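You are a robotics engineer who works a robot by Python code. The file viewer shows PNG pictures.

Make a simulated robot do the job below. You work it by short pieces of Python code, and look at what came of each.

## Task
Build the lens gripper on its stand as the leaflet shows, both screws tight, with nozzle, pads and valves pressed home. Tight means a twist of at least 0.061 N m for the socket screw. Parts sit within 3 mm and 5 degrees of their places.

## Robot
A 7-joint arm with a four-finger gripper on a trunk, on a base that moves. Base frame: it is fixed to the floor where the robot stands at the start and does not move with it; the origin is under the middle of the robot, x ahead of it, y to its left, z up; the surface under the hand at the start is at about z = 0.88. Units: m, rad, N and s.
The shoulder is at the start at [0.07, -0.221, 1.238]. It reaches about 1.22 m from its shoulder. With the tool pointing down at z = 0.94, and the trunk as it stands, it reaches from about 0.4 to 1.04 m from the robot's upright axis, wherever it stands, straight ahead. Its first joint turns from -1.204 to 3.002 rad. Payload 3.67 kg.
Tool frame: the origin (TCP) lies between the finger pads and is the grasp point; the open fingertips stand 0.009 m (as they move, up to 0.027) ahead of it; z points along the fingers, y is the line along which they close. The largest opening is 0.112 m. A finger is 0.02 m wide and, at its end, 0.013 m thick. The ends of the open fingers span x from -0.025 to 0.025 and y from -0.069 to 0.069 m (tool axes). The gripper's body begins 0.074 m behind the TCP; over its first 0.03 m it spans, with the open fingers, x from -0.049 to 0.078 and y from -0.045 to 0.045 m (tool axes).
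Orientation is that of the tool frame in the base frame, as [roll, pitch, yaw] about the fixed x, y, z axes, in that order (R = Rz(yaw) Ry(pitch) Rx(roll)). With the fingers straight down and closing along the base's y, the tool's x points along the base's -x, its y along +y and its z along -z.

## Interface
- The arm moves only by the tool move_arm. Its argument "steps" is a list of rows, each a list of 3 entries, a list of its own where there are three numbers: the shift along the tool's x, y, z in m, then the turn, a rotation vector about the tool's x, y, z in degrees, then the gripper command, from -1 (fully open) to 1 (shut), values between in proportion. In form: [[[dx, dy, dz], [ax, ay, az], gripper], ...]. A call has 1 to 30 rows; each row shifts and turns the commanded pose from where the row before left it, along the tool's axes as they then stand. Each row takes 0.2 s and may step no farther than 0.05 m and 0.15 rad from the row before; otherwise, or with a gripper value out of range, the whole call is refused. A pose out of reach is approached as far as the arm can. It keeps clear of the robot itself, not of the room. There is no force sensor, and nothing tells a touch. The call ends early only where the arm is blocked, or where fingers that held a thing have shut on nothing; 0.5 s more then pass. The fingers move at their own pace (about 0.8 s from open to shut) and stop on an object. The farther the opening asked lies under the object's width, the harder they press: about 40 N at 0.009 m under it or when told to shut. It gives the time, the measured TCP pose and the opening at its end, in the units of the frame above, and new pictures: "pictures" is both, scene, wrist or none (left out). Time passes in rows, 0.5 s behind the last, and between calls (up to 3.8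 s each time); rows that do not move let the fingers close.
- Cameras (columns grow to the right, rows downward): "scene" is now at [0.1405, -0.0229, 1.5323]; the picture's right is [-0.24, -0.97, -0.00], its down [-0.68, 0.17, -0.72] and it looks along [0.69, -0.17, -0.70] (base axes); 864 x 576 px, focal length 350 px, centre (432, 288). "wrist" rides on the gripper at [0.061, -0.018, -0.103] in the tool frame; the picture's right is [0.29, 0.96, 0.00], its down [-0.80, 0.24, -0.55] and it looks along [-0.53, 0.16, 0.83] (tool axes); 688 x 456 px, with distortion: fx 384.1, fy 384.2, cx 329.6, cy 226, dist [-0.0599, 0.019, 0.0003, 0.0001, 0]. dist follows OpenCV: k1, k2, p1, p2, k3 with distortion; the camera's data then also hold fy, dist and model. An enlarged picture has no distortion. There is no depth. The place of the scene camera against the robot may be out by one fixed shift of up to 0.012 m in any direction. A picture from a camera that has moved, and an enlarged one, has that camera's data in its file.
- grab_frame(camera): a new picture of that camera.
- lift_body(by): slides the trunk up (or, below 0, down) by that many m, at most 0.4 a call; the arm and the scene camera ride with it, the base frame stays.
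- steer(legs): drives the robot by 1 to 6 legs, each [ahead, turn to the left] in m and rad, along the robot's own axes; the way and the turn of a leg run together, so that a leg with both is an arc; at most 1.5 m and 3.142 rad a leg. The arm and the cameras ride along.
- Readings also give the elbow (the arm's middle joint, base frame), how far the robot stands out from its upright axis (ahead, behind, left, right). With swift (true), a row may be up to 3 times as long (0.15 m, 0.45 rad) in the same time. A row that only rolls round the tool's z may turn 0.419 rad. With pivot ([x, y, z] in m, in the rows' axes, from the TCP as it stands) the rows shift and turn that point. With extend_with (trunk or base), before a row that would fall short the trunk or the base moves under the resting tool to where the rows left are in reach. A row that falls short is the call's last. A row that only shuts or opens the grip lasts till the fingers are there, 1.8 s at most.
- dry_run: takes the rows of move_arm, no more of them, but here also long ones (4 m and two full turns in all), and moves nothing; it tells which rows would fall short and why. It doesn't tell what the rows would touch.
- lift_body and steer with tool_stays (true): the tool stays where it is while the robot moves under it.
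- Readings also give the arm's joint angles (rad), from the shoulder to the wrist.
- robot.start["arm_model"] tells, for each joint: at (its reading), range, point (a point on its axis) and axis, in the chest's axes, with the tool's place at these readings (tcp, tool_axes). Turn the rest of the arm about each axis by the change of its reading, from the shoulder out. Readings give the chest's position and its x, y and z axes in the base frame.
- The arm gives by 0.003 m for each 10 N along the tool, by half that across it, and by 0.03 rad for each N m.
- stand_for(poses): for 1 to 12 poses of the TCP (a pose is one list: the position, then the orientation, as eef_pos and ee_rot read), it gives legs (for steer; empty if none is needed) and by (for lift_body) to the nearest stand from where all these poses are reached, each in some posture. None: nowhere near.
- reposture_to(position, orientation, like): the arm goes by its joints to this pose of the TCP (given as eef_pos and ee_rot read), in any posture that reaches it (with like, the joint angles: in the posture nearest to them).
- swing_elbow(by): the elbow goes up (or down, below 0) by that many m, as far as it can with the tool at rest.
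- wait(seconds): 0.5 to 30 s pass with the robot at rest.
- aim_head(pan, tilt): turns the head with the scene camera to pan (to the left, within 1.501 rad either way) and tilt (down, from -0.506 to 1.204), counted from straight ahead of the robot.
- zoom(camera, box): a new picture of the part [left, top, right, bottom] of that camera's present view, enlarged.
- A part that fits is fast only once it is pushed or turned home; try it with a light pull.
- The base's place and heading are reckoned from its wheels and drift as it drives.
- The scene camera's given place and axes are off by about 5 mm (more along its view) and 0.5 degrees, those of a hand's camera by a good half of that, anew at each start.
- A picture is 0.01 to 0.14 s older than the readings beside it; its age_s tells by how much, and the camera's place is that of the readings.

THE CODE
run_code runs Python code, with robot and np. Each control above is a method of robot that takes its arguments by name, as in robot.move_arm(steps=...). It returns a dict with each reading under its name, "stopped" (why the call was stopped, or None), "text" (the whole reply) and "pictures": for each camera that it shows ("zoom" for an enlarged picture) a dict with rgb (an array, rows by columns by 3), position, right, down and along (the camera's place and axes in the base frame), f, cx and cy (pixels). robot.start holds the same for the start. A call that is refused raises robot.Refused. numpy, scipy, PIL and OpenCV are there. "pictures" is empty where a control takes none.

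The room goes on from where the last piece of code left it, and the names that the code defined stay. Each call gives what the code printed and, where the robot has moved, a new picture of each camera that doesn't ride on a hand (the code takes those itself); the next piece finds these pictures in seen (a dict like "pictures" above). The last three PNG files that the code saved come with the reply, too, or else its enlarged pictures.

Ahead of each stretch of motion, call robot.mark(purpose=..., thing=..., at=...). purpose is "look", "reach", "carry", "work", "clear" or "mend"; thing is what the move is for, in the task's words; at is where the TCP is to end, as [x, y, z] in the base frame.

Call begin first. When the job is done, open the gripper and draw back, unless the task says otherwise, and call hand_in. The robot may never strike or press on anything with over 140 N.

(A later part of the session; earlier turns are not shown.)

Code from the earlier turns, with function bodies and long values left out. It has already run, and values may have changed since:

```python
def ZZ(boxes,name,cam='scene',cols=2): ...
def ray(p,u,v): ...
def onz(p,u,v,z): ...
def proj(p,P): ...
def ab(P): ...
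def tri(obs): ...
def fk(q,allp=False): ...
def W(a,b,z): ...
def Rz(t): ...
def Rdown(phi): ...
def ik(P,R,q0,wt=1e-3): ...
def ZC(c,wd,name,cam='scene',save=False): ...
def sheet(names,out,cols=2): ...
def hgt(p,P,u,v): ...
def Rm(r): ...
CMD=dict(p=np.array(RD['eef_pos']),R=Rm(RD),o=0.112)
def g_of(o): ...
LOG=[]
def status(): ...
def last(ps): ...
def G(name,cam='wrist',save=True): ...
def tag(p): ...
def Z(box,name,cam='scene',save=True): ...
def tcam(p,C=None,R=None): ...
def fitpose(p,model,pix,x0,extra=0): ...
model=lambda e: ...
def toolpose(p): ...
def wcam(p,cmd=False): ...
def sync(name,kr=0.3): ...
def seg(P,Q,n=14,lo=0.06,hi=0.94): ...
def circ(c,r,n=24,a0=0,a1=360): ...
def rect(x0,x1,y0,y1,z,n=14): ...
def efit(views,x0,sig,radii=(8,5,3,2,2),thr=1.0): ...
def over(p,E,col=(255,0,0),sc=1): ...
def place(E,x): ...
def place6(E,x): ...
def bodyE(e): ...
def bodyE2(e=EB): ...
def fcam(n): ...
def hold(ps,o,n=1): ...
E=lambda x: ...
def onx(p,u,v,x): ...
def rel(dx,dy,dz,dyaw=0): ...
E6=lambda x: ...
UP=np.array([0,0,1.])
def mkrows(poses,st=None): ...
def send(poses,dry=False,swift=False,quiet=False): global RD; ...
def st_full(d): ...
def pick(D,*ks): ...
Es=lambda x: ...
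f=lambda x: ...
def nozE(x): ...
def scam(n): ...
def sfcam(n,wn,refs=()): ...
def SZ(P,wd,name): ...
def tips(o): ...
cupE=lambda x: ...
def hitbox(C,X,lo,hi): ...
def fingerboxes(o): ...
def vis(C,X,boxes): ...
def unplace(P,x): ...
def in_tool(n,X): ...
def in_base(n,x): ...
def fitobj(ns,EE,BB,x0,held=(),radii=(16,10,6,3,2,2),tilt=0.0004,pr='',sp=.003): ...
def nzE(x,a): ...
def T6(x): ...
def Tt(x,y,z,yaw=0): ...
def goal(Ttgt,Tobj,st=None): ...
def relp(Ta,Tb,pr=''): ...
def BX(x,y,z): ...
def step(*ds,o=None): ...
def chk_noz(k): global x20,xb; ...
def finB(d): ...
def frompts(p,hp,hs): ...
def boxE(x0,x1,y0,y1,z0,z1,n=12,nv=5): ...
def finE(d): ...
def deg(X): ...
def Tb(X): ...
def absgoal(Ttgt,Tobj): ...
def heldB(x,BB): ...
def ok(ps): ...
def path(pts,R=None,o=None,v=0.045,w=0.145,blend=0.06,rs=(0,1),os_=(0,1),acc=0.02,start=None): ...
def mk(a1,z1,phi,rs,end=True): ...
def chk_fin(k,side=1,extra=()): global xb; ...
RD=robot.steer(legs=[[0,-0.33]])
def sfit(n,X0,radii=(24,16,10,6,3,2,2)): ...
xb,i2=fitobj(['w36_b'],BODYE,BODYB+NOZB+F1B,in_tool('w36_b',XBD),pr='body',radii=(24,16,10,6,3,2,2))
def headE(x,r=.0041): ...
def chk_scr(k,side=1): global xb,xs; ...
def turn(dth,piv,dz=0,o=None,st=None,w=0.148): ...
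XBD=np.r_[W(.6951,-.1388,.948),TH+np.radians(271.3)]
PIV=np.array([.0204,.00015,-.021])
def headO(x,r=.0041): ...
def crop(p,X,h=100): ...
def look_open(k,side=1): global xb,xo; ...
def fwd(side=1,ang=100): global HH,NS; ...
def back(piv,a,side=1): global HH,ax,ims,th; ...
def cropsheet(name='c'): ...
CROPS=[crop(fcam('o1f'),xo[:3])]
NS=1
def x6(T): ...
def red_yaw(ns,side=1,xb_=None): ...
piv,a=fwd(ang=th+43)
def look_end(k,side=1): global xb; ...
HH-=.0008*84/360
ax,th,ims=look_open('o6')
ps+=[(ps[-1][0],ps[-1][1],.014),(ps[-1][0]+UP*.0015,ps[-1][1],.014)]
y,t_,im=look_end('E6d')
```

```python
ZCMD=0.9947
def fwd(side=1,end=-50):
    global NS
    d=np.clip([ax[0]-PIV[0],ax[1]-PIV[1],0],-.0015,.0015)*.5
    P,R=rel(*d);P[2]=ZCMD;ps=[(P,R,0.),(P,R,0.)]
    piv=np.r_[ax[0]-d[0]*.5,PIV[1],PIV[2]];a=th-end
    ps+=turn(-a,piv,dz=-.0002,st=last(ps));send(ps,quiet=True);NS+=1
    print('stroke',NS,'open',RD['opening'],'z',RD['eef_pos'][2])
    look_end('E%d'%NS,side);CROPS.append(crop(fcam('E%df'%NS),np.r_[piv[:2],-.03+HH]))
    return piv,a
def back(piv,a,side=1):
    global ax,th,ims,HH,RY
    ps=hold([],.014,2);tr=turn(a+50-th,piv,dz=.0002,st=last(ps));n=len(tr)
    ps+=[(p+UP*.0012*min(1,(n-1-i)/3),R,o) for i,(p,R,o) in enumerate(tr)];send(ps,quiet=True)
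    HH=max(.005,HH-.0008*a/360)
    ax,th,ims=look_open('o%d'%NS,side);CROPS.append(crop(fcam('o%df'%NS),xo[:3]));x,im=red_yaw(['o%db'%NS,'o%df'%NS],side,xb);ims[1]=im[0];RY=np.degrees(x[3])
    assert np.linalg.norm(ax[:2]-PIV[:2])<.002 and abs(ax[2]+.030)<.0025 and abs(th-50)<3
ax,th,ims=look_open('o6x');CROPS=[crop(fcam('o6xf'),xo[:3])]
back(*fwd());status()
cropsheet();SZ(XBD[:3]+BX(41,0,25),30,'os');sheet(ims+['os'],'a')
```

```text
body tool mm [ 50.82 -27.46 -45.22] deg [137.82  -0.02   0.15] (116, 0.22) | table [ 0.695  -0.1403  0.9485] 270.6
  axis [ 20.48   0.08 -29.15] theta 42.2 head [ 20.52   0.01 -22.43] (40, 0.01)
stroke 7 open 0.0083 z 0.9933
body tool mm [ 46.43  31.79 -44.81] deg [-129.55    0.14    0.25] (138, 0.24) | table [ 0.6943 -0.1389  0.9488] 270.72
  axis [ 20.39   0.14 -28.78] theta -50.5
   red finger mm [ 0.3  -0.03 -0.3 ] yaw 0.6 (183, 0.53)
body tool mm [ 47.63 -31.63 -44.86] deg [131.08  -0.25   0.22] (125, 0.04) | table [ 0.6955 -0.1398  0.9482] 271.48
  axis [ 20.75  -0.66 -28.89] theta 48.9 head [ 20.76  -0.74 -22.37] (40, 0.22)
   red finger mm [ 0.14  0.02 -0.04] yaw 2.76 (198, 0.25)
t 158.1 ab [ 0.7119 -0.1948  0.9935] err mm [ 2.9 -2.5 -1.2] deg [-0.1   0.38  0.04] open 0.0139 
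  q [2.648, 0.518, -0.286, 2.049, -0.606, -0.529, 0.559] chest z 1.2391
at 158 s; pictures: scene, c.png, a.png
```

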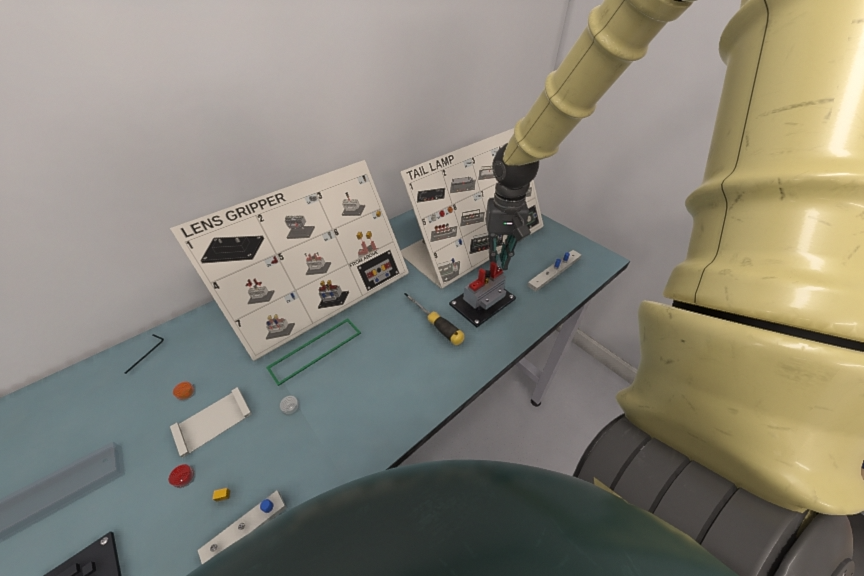

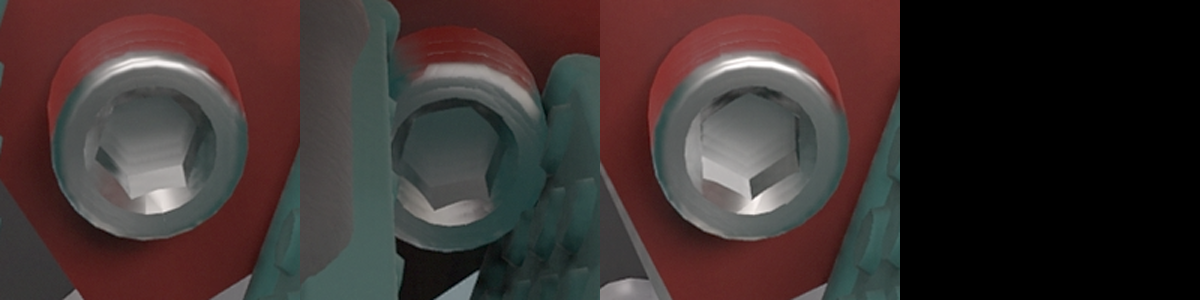

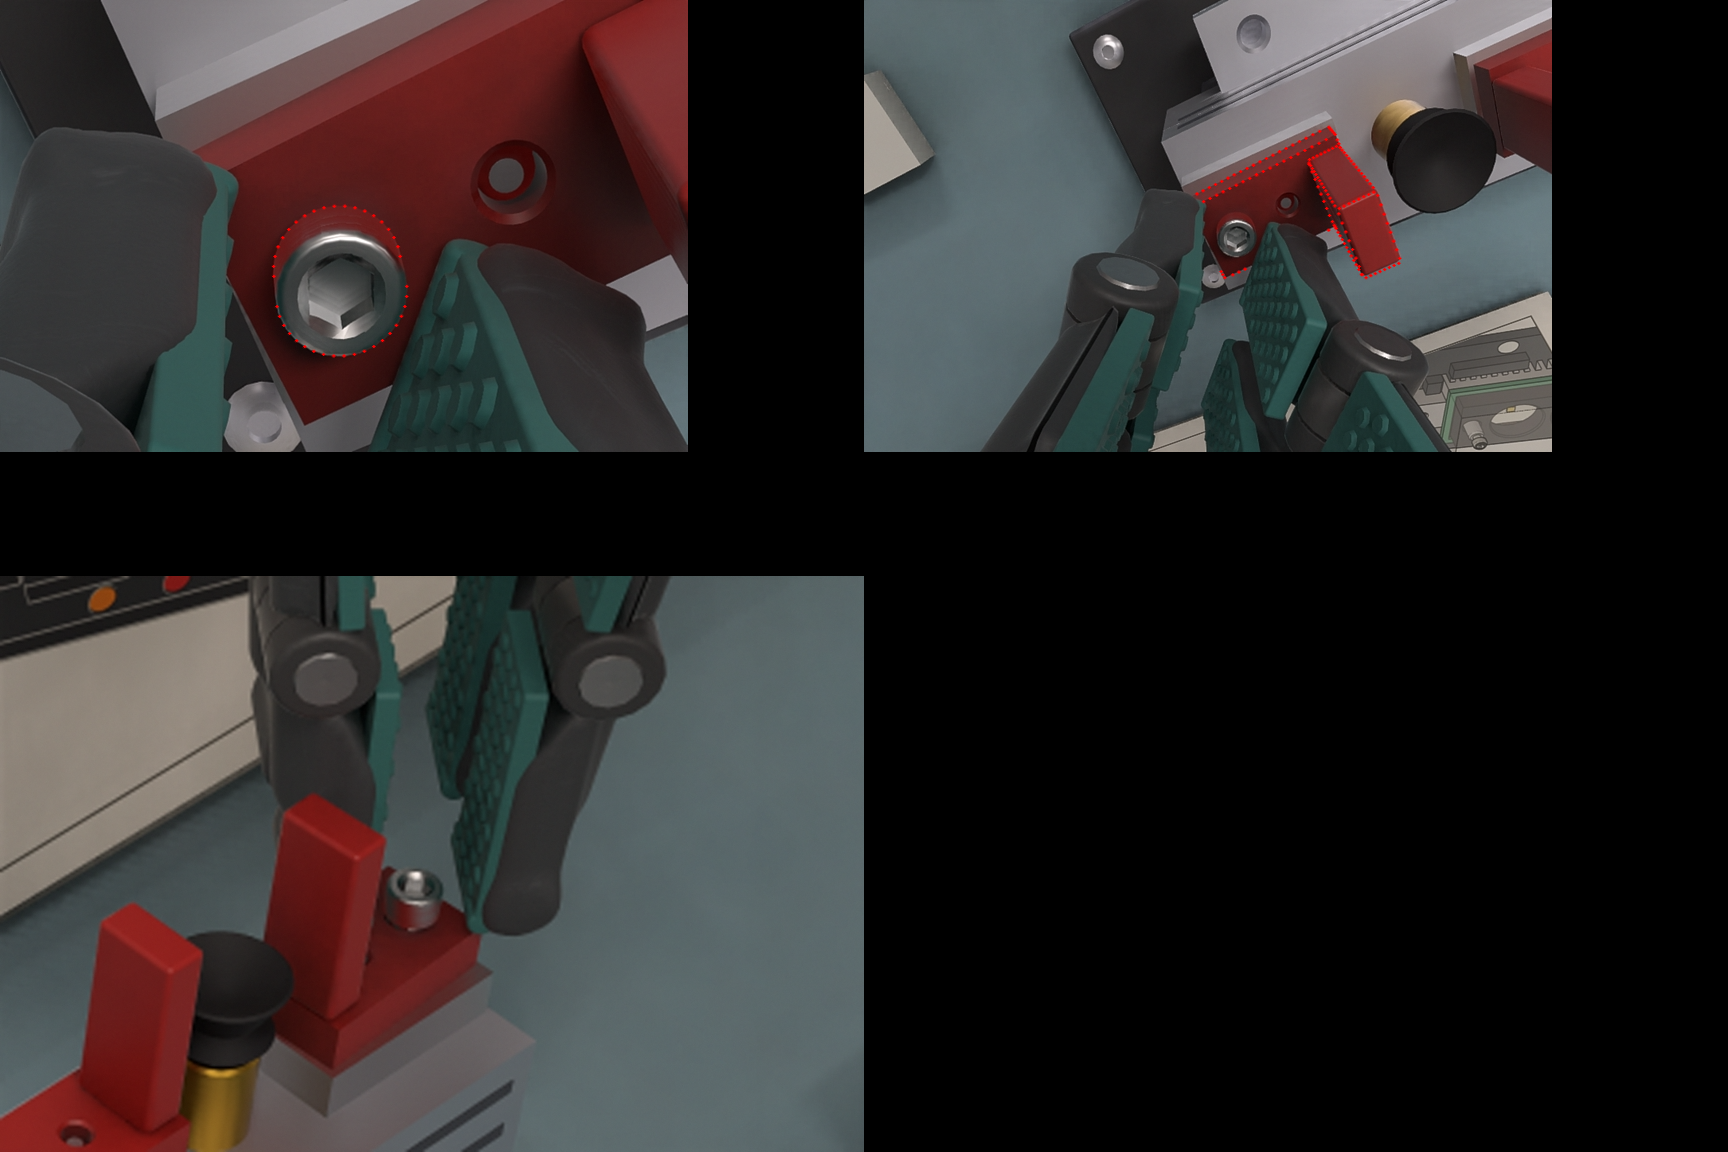

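```python
P,R=rel(.0002,-.0006,.0028);send([(P,R,.014)])
ax,th,ims=look_open('o7x');x,im=red_yaw(['o7xb','o7xf'],1,xb);SZ(XBD[:3]+BX(41,0,25),30,'os');sheet([ims[0],'os'],'a')
```

```text
t 158.7 ab [ 0.7129 -0.1914  0.9944] err mm [ 3.6  0.3 -3.1] deg [ 0.03  0.27 -0.14] open 0.0139 
  q [2.651, 0.515, -0.288, 2.053, -0.602, -0.531, 0.562] chest z 1.239
body tool mm [ 46.77 -30.52 -46.62] deg [130.54  -0.15   0.21] (125, 0.03) | table [ 0.6957 -0.1386  0.9484] 270.79
  axis [ 20.17   0.68 -30.61] theta 49.5 head [ 20.19   0.63 -24.09] (40, 0.22)
   red finger mm [ 0.16  0.04 -0.03] yaw 2.84 (207, 0.27)
at 159 s; pictures: scene, a.png
```

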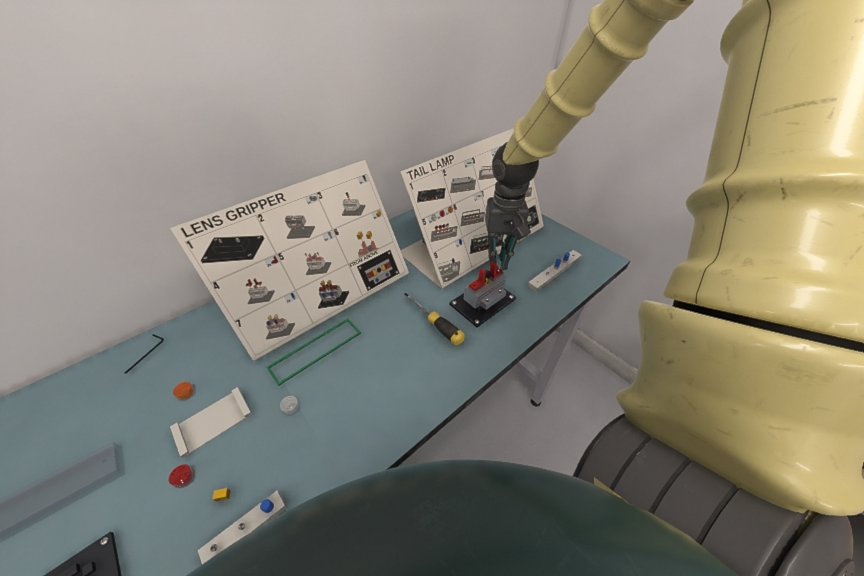

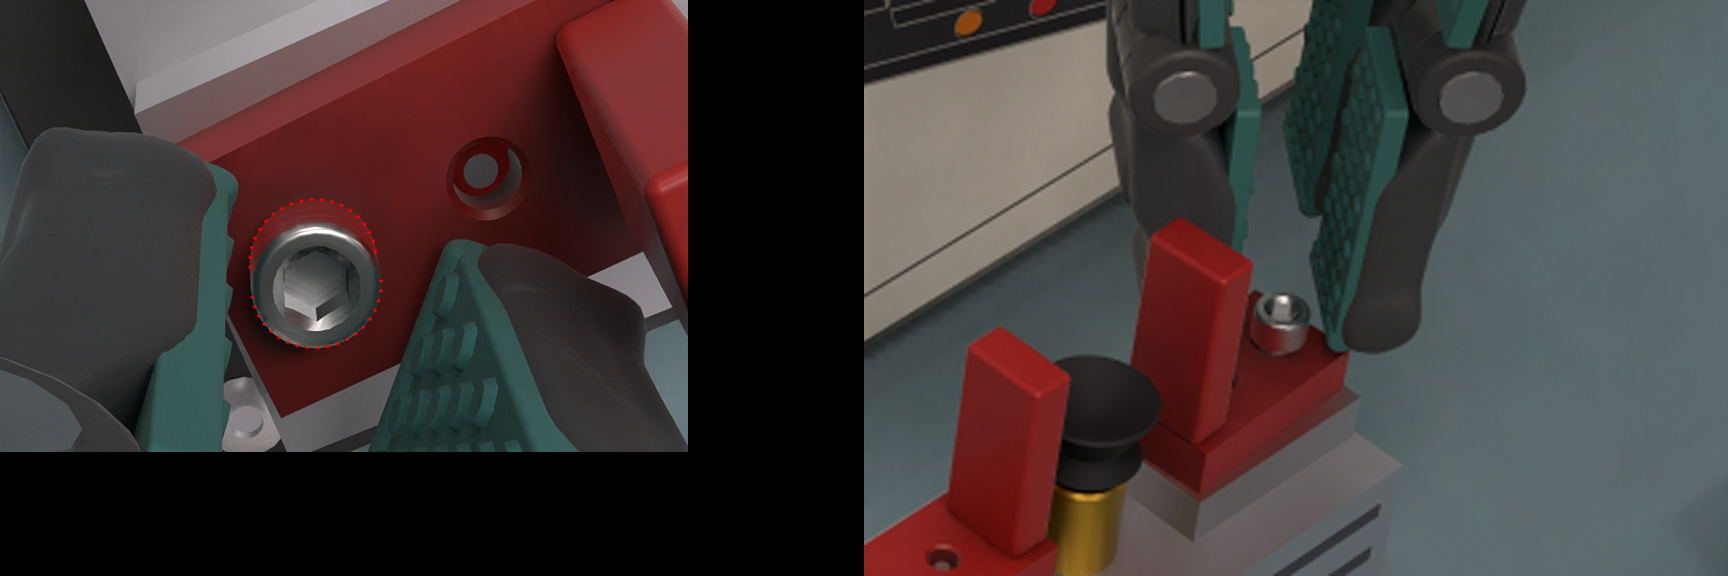

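```python
ZCMD=CMD['p'][2]
def strokes(n,side=1):
    global ZCMD,CROPS
    CROPS=CROPS[-1:]
    for i in range(n):
        ZCMD+=0.6*(ax[2]+.0302)
        back(*fwd(side),side)
    status();cropsheet();SZ(XBD[:3]+BX(side*41,0,25),30,'os');sheet(ims+['os'],'a')
strokes(3)
```

```text
stroke 8 open 0.0071 z 0.9942
body tool mm [ 46.81  31.48 -46.44] deg [-129.99   -0.1    -0.03] (146, 0.23) | table [ 0.6962 -0.1392  0.9487] 270.58
  axis [ 20.46   0.1  -30.4 ] theta -50.0
   red finger mm [ 0.17 -0.13 -0.44] yaw 2.52 (199, 0.35)
body tool mm [ 47.17 -31.4  -46.75] deg [129.98  -0.01  -0.02] (130, 0.22) | table [ 0.6953 -0.1394  0.9479] 271.11
  axis [ 20.83   0.02 -30.76] theta 50.0 head [ 20.83  -0.08 -24.46] (40, 0.25)
   red finger mm [ 0.2   0.   -0.02] yaw 2.77 (201, 0.26)
stroke 9 open 0.0073 z 0.9953
body tool mm [ 46.28  31.44 -46.9 ] deg [-129.98   -0.03   -0.04] (150, 0.24) | table [ 0.6953 -0.1387  0.9481] 270.54
  axis [ 19.93   0.03 -30.9 ] theta -50.0
   red finger mm [ 0.37 -0.2  -0.21] yaw 2.74 (195, 0.35)
body tool mm [ 47.26 -31.76 -47.32] deg [130.28   0.03   0.02] (137, 0.25) | table [ 0.6944 -0.1393  0.948 ] 271.14
  axis [ 20.76  -0.49 -31.29] theta 49.7 head [ 20.78  -0.54 -25.21] (40, 0.2)
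   red finger mm [ 0.2   0.03 -0.24] yaw 2.56 (205, 0.47)
stroke 10 open 0.0081 z 0.9947
body tool mm [ 46.91  31.47 -46.4 ] deg [-130.12    0.01    0.18] (133, 0.24) | table [ 0.6948 -0.1399  0.9488] 270.69
  axis [ 20.54   0.11 -30.33] theta -49.9
   red finger mm [ 0.31 -0.08 -0.41] yaw 2.33 (193, 0.39)
body tool mm [ 46.54 -31.13 -46.6 ] deg [129.95   0.1    0.21] (124, 0.03) | table [ 0.6947 -0.1392  0.9472] 270.86
  axis [ 20.27   0.27 -30.45] theta 50.0 head [ 20.32   0.2  -24.6 ] (40, 0.22)
   red finger mm [ 0.35 -0.   -0.01] yaw 2.61 (203, 0.28)
t 179.7 ab [ 0.711  -0.1928  0.9931] err mm [ 1.7 -1.6 -3.2] deg [ 0.22  0.12 -0.25] open 0.0138 
  q [2.653, 0.522, -0.286, 2.051, -0.607, -0.531, 0.552] chest z 1.2381
at 180 s; pictures: scene, c.png, a.png
```

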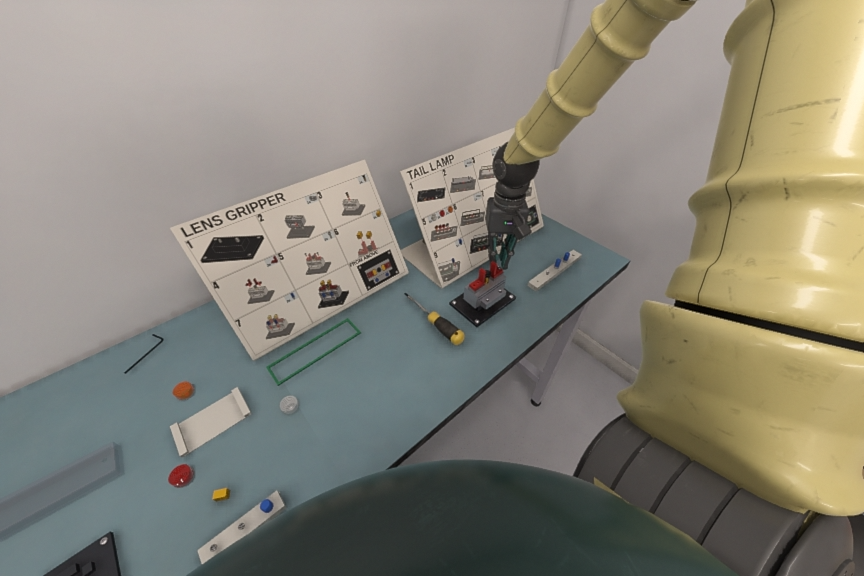

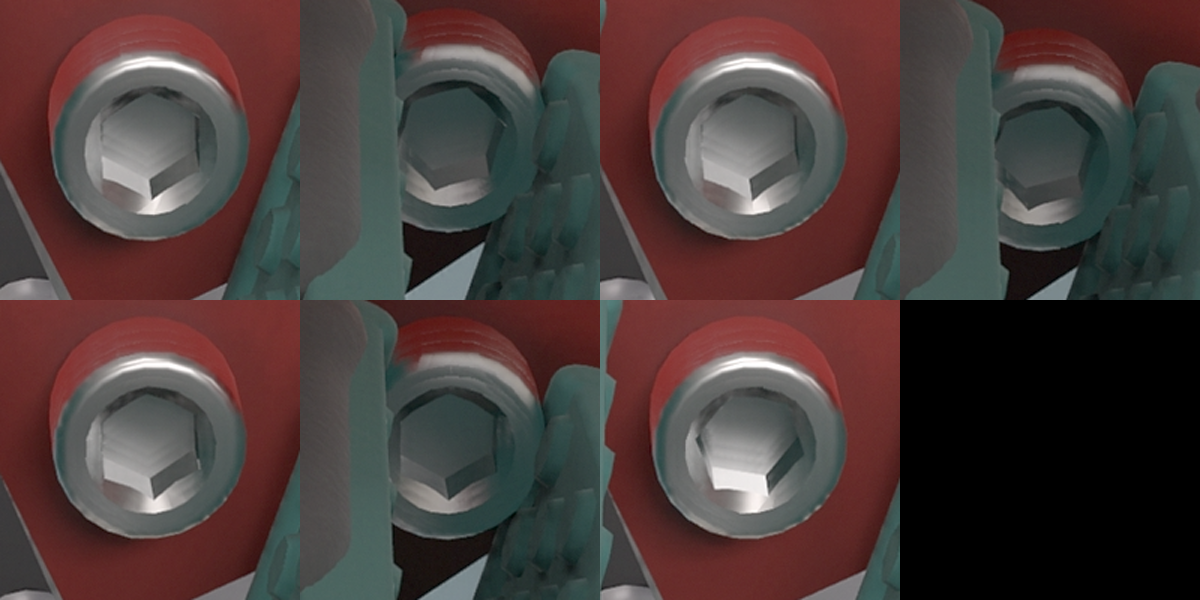

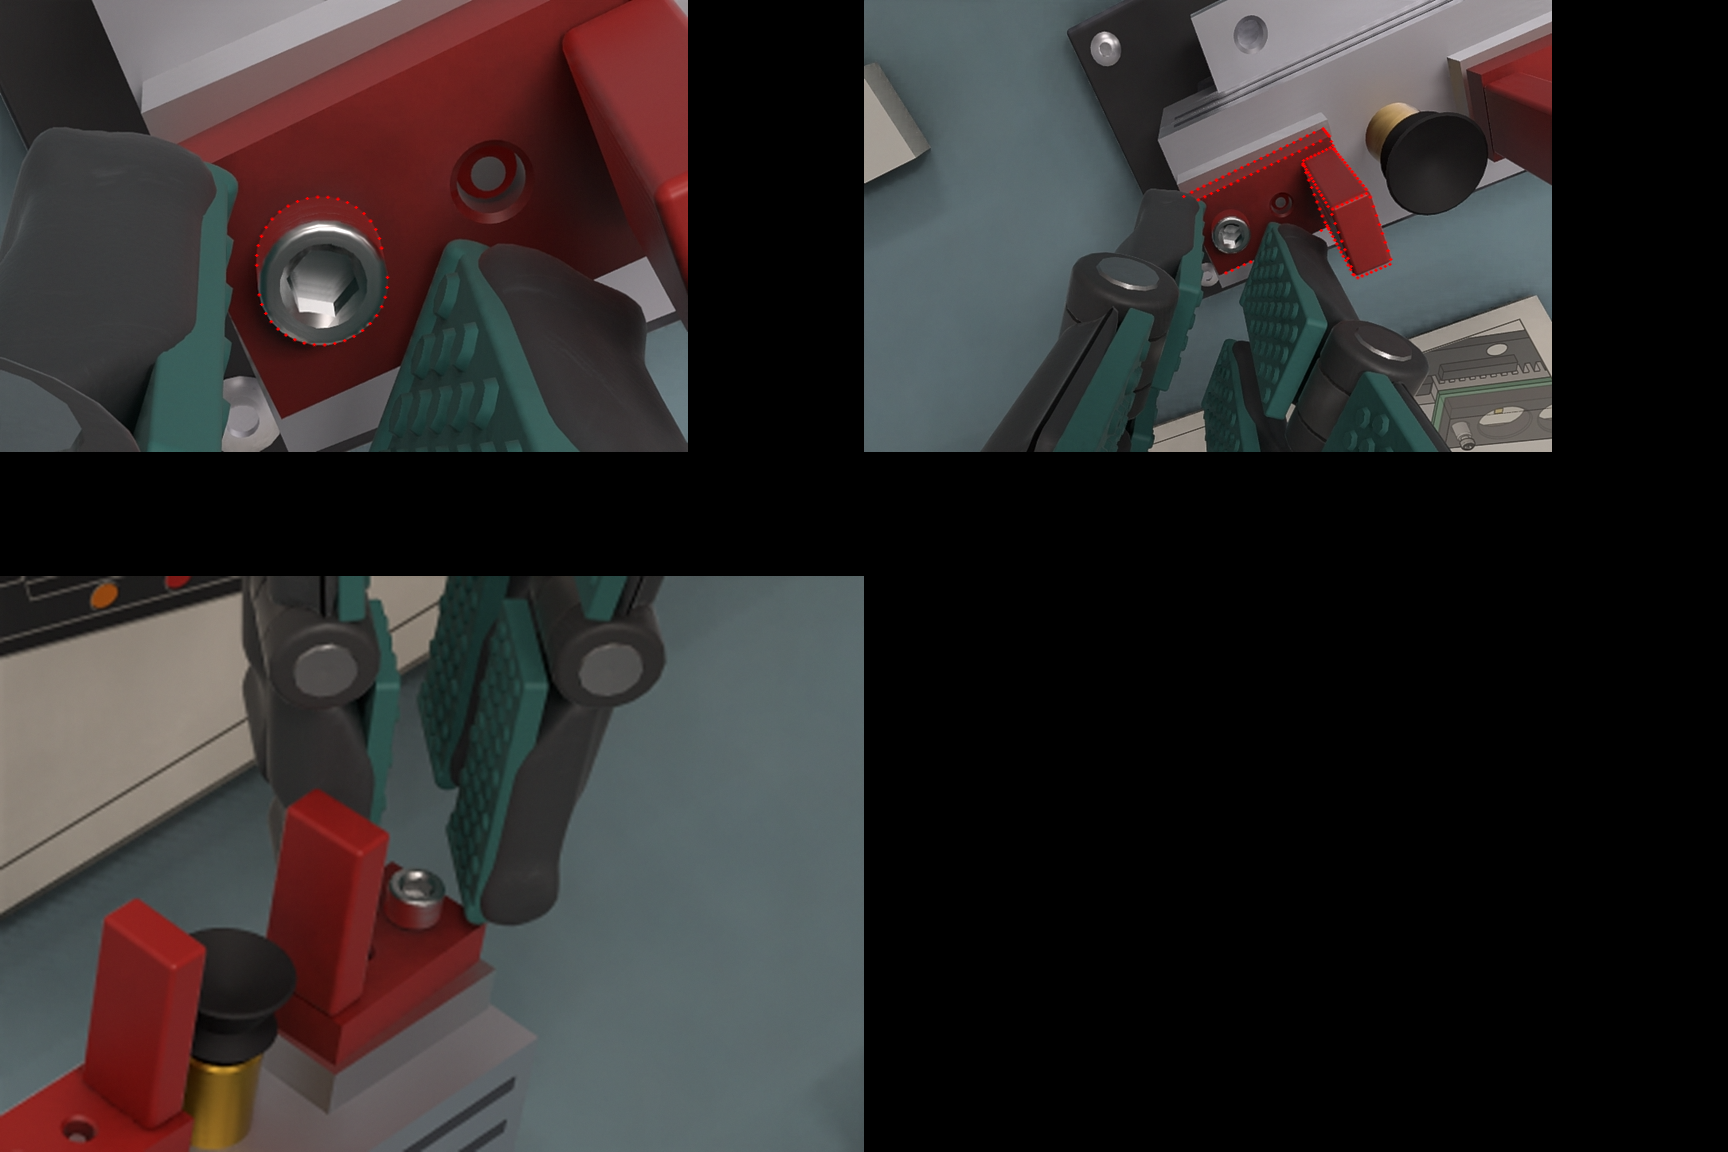

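```python
HH-=.00009
strokes(3)
```

```text
stroke 11 open 0.0069 z 0.9934
body tool mm [ 47.    31.65 -45.63] deg [-129.91    0.03   -0.18] (145, 0.26) | table [ 0.6958 -0.1391  0.9483] 270.85
  axis [ 20.65   0.19 -29.73] theta -50.1
   red finger mm [ 0.08 -0.04 -0.31] yaw 0.37 (166, 0.79)
body tool mm [ 46.39 -32.47 -46.44] deg [130.4   -0.1    0.19] (157, 0.23) | table [ 0.6954 -0.1402  0.9467] 271.29
  axis [ 19.86  -1.22 -30.41] theta 49.6 head [ 19.85  -1.31 -24.86] (40, 0.24)
   red finger mm [ 0.39 -0.13  0.06] yaw 2.44 (200, 0.28)
stroke 12 open 0.0072 z 0.9932
body tool mm [ 47.4   31.34 -45.66] deg [-130.55    0.18   -0.02] (134, 0.25) | table [ 0.6959 -0.1384  0.9484] 270.43
  axis [ 20.74   0.14 -29.76] theta -49.4
   red finger mm [ 0.19 -0.06 -0.32] yaw 1.02 (178, 0.75)
body tool mm [ 47.13 -31.03 -45.79] deg [130.45   0.15  -0.07] (137, 0.24) | table [ 0.6951 -0.1401  0.9477] 271.55
  axis [ 20.51   0.13 -29.74] theta 49.6 head [ 20.48   0.08 -24.42] (40, 0.25)
   red finger mm [ 0.45  0.07 -0.12] yaw 2.88 (195, 0.48)
stroke 13 open 0.0072 z 0.9923
body tool mm [ 47.1   31.24 -45.15] deg [-130.57   -0.04   -0.13] (132, 0.22) | table [ 0.6949 -0.1396  0.9475] 270.91
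  axis [ 20.4    0.11 -29.19] theta -49.4
   red finger mm [ 0.56 -0.1  -0.16] yaw 3.14 (180, 0.51)
body tool mm [ 46.57 -32.94 -45.7 ] deg [129.78  -0.01   0.19] (154, 0.24) | table [ 0.6953 -0.1393  0.9479] 271.17
  axis [ 20.39  -1.42 -29.62] theta 50.2 head [ 20.39  -1.47 -24.52] (40, 0.24)
   red finger mm [ 0.45  0.1  -0.18] yaw 2.83 (206, 0.48)
t 200.9 ab [ 0.711  -0.1947  0.9936] err mm [ 0.9 -4.  -2.7] deg [ 0.04  0.11 -0.54] open 0.0145 
  q [2.653, 0.522, -0.288, 2.051, -0.611, -0.531, 0.543] chest z 1.2382
at 201 s; pictures: scene, c.png, a.png
```

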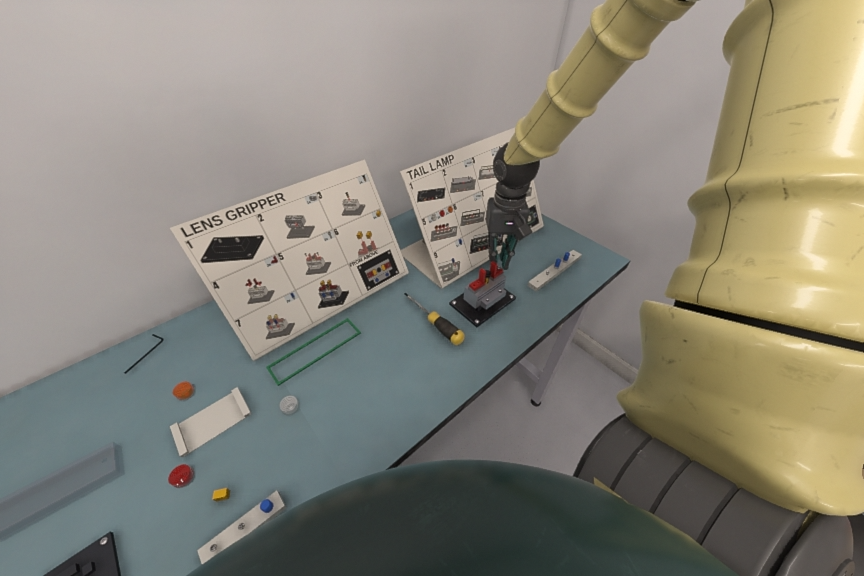

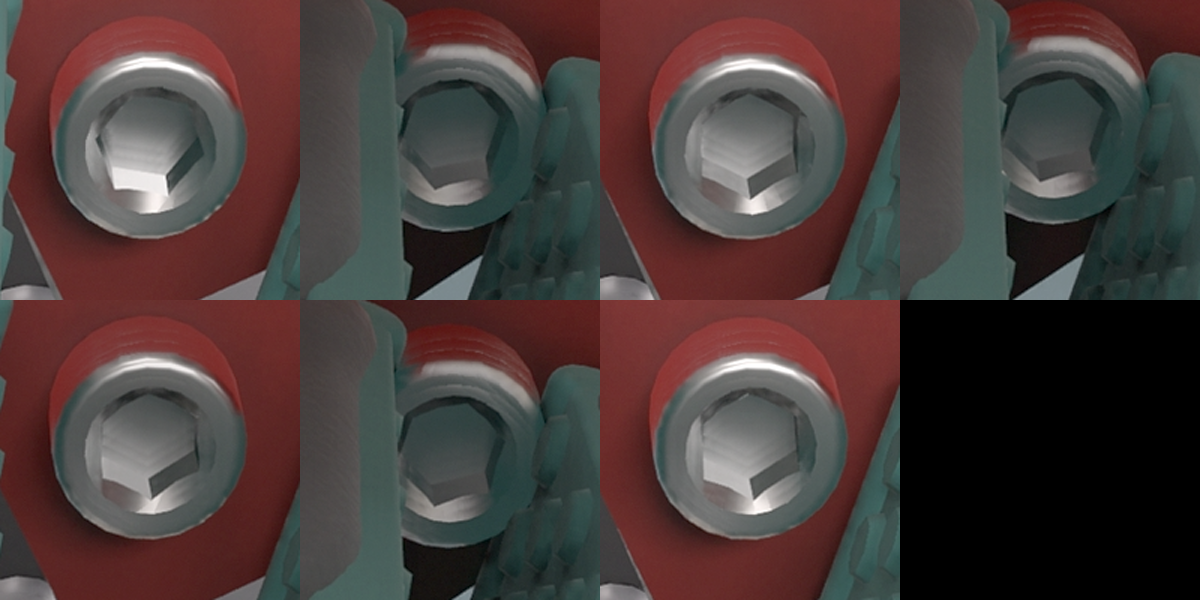

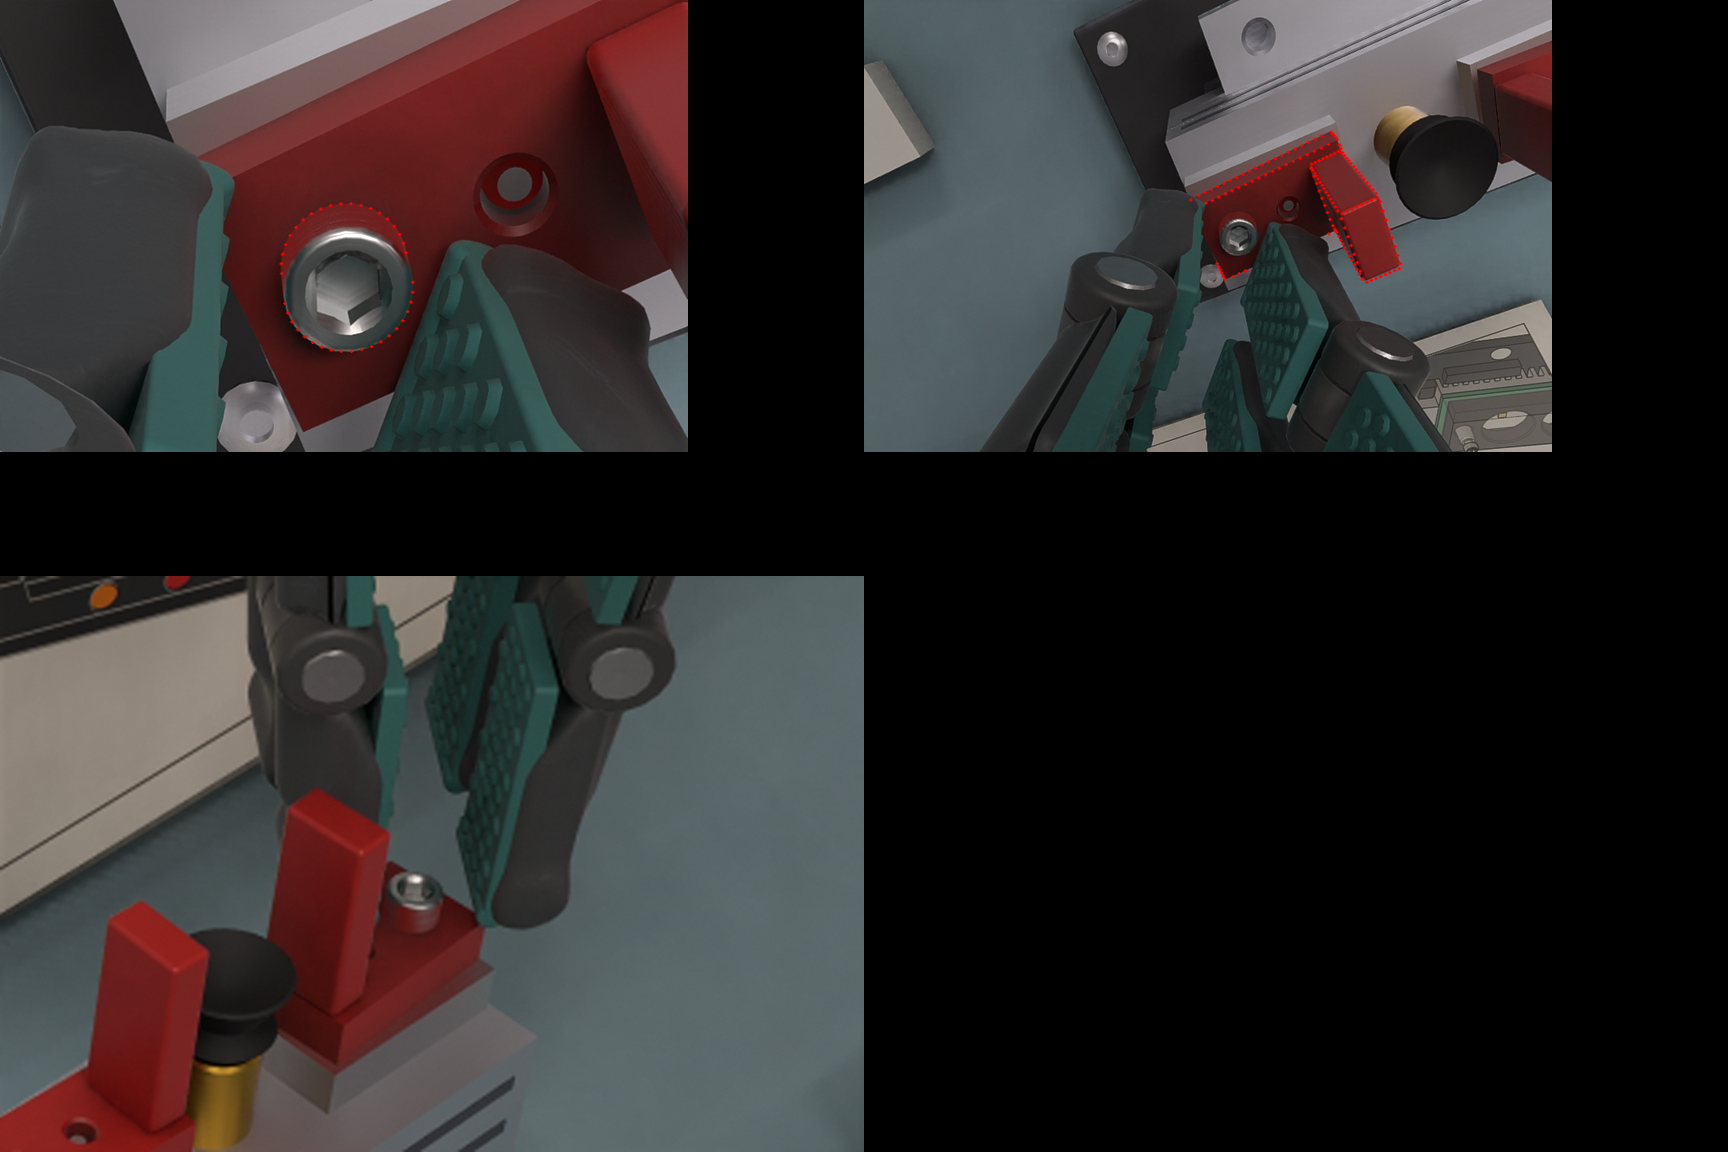

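```python
def fine(side=1,segs=(25,25,25,25),close=True):
    global NS,piv,CROPS,TOT
    ps=[]
    if close:
        d=np.clip([ax[0]-PIV[0],ax[1]-PIV[1],0],-.0015,.0015)*.7
        P,R=rel(*d);P[2]=ZCMD;ps=[(P,R,0.),(P,R,0.)];piv=np.r_[ax[0]-d[0]*.5,PIV[1],PIV[2]];NS+=1;TOT=0;CROPS=CROPS[-1:]
    for a in segs:
        send(ps+turn(-a,piv,st=last(ps) if ps else None),quiet=True);ps=[];TOT+=a
        k='F%d_%d'%(NS,TOT);print('turned',TOT,'open',RD['opening']);y,t_,im=look_end(k,side);CROPS.append(crop(fcam(k+'f'),np.r_[piv[:2],-.0245]))
    cropsheet();sheet(im,'a')
fine()
```

```text
turned 25 open 0.008
body tool mm [ 57.87 -18.02 -45.52] deg [153.62   0.17   0.28] (105, 0.17) | table [ 0.695  -0.1389  0.9476] 270.23
  axis [ 21.22   0.16 -29.29] theta 26.4
   red finger mm [ 0.54 -0.07  0.05] yaw 3.28 (216, 0.26)
turned 50 open 0.008
body tool mm [ 62.25  -0.37 -45.16] deg [179.3    0.06   0.06] (114, 0.25) | table [ 0.6955 -0.1381  0.9486] 270.8
  axis [ 21.27   0.12 -29.12] theta 0.7
   red finger mm [ 0.4  -0.05 -0.43] yaw 3.34 (194, 0.62)
turned 75 open 0.0077
body tool mm [ 58.49  17.14 -45.14] deg [-155.62    0.19    0.05] (108, 0.1) | table [ 0.6953 -0.1385  0.9483] 270.82
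  axis [ 21.16   0.16 -29.16] theta -24.4
   red finger mm [ 0.47 -0.05 -0.12] yaw 3.12 (165, 0.35)
turned 100 open 0.0077
body tool mm [ 47.71  31.25 -45.09] deg [-130.81    0.11    0.09] (134, 0.26) | table [ 0.6962 -0.1393  0.9482] 270.86
  axis [ 20.94   0.19 -29.11] theta -49.2
   red finger mm [ 0.35 -0.04 -0.28] yaw 1.15 (181, 0.76)
at 205 s; pictures: scene, c.png, a.png
```

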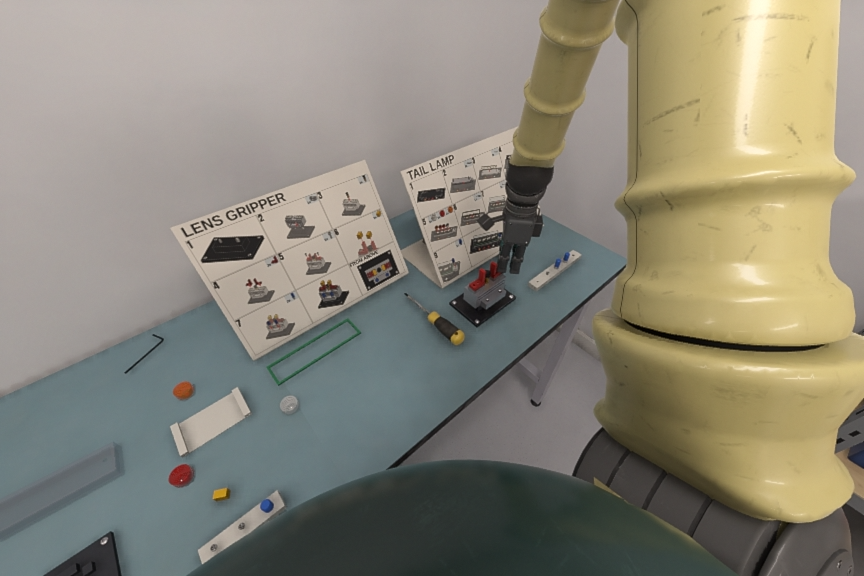

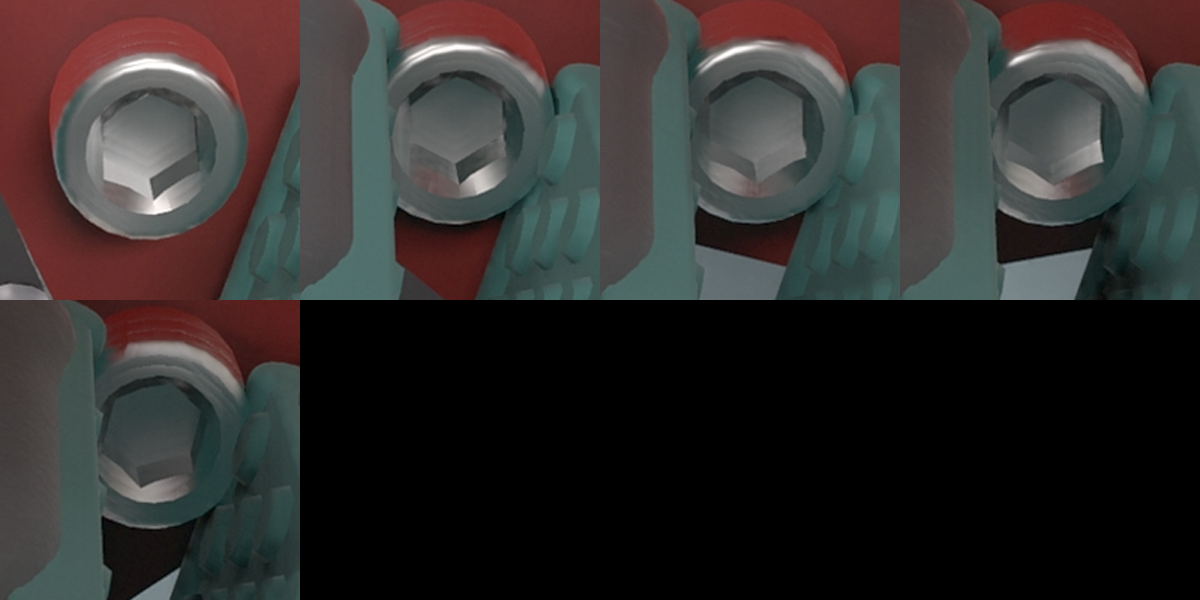

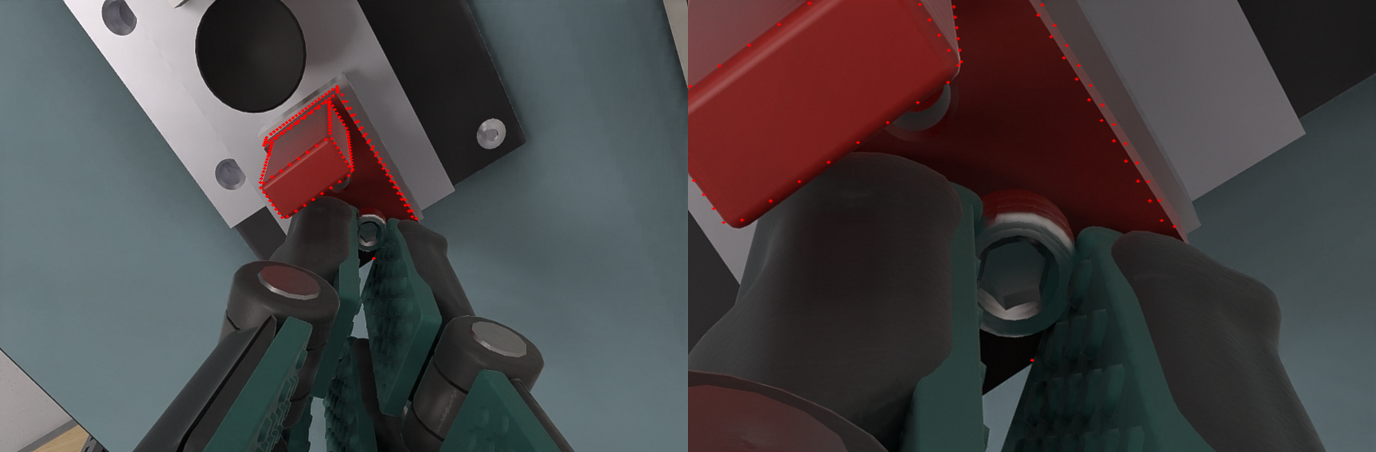

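```python
robot.mark(purpose='mend',thing='red finger',at=list(XBD[:3]+BX(36,0,50)))
ST=dict(CMD)
ps=hold([],.022,2);ps+=turn(49.2,piv,dz=.005,st=last(ps));SQ=last(ps)
ps+=path([SQ['p']+SQ['R'][:,0]*.0255],start=SQ,v=.012)
send(ps)
y,t_,im=look_end('q1');print(T6(xb)@[.018,0,.03,1]);sheet(im,'a')
```

```text
t 208.1 ab [ 0.696  -0.1746  0.9974] err mm [ 1.4 -2.3 -3.9] deg [ 0.06  0.09 -0.79] open 0.0212 
  q [2.623, 0.353, -0.375, 2.107, -0.234, -0.436, 1.119] chest z 1.2375
body tool mm [ 37.12   1.03 -49.78] deg [-179.13   -0.13    0.11] (106, 0.25) | table [ 0.6951 -0.1374  0.9485] 271.29
  axis [ -3.84   0.45 -33.7 ] theta -0.9
   red finger mm [ 0.65 -0.01 -0.29] yaw 3.89 (216, 0.52)
[ 0.0192  0.0008 -0.0197  1.    ]
at 208 s; pictures: scene, a.png
```

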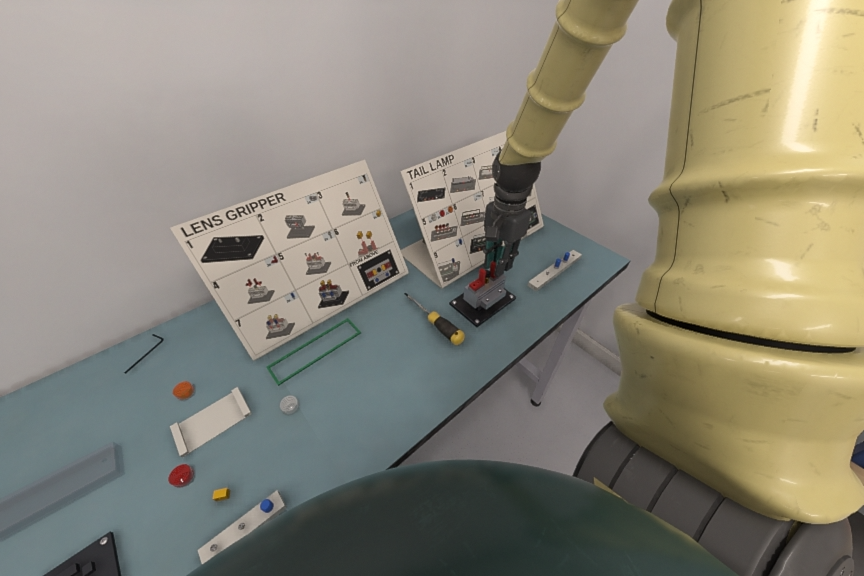

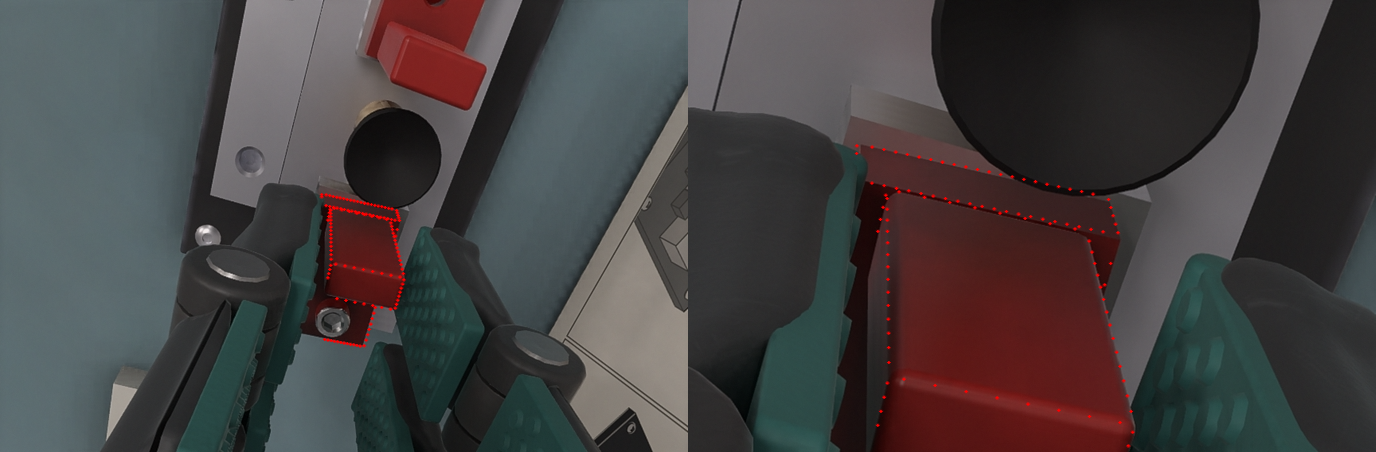

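```python
P,R=rel(0,.0005,0,np.radians(.4));send([(P,R,.022),(P,R,0.),(P,R,0.)])
y,t_,im=look_end('q2');print(T6(xb)@[.018,0,.03,1]);sheet(im,'a')
```

```text
t 209.0 ab [ 0.695  -0.1769  0.9985] err mm [ 0.9 -4.6 -2.8] deg [ 0.23  0.1  -0.44] open 0.0145 
  q [2.625, 0.356, -0.375, 2.108, -0.237, -0.436, 1.112] chest z 1.2375
body tool mm [ 36.35  -0.39 -49.49] deg [-180.6    -0.13    0.22] (110, 0.17) | table [ 0.6957 -0.1398  0.949 ] 270.49
  axis [ -4.58   0.08 -33.33] theta 0.6
   red finger mm [ 0.54 -0.18 -0.2 ] yaw 4.23 (96, 0.71)
[ 0.0185 -0.0001 -0.0194  1.    ]
at 209 s; pictures: scene, a.png
```

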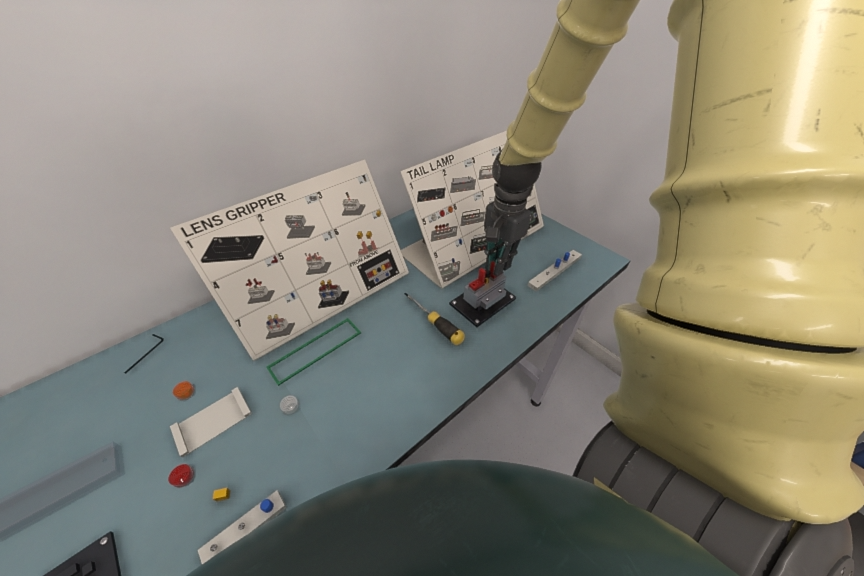

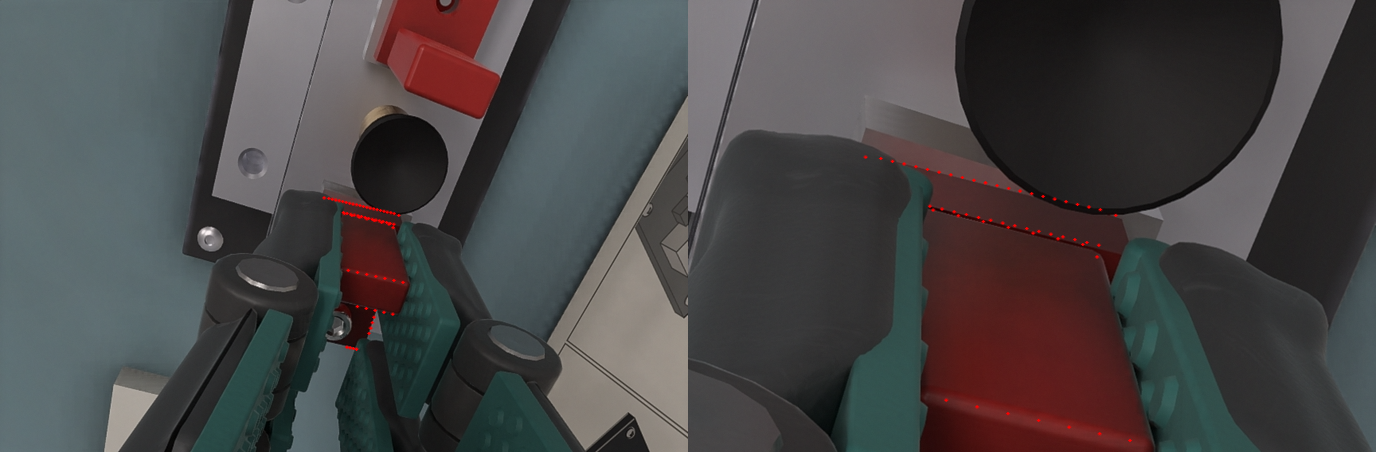

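```python
p=fcam('q2f');a_=onz(p,240,205,-.0333);b_=onz(p,410,253,-.0333);print('edge yaw in tool',np.degrees(np.arctan2(b_[0]-a_[0],a_[1]-b_[1])),'body',np.degrees(xb[3])+180)
robot.mark(purpose='work',thing='socket screw',at=list(ST['p']))
ps=hold([],.021,2);ps+=path([SQ['p']],SQ['R'],start=last(ps),v=.012)
tr=turn(50.5,piv,st=last(ps));n=len(tr)
ps+=[(p+UP*(ZCMD+.0003-p[2])*(i+1)/n,R,.021-.007*min(1,(i+1)/3)) for i,(p,R,o) in enumerate(tr)]
send(ps);HH=.005
ax,th,ims=look_open('o14');CROPS.append(crop(fcam('o14f'),xo[:3]));x,im=red_yaw(['o14b','o14f'],1,xb);SZ(XBD[:3]+BX(41,0,25),30,'os');sheet([ims[0],im[0],'os'],'a')
```

```text
edge yaw in tool 0.8134225124074703 body -0.6026511985049581
t 211.9 ab [ 0.7114 -0.1935  0.9952] err mm [ 0.7 -3.6 -1.4] deg [ 0.08 -0.14 -0.29] open 0.0141 
  q [2.655, 0.527, -0.284, 2.051, -0.621, -0.531, 0.553] chest z 1.2378
body tool mm [ 47.68 -32.3  -46.29] deg [129.34   0.11  -0.  ] (128, 0.23) | table [ 0.6949 -0.1386  0.948 ] 270.71
  axis [ 21.69  -0.62 -30.23] theta 50.7 head [ 21.68  -0.68 -25.23] (40, 0.13)
   red finger mm [ 0.57  0.09 -0.1 ] yaw 2.85 (202, 0.35)
at 212 s; pictures: scene, a.png
```

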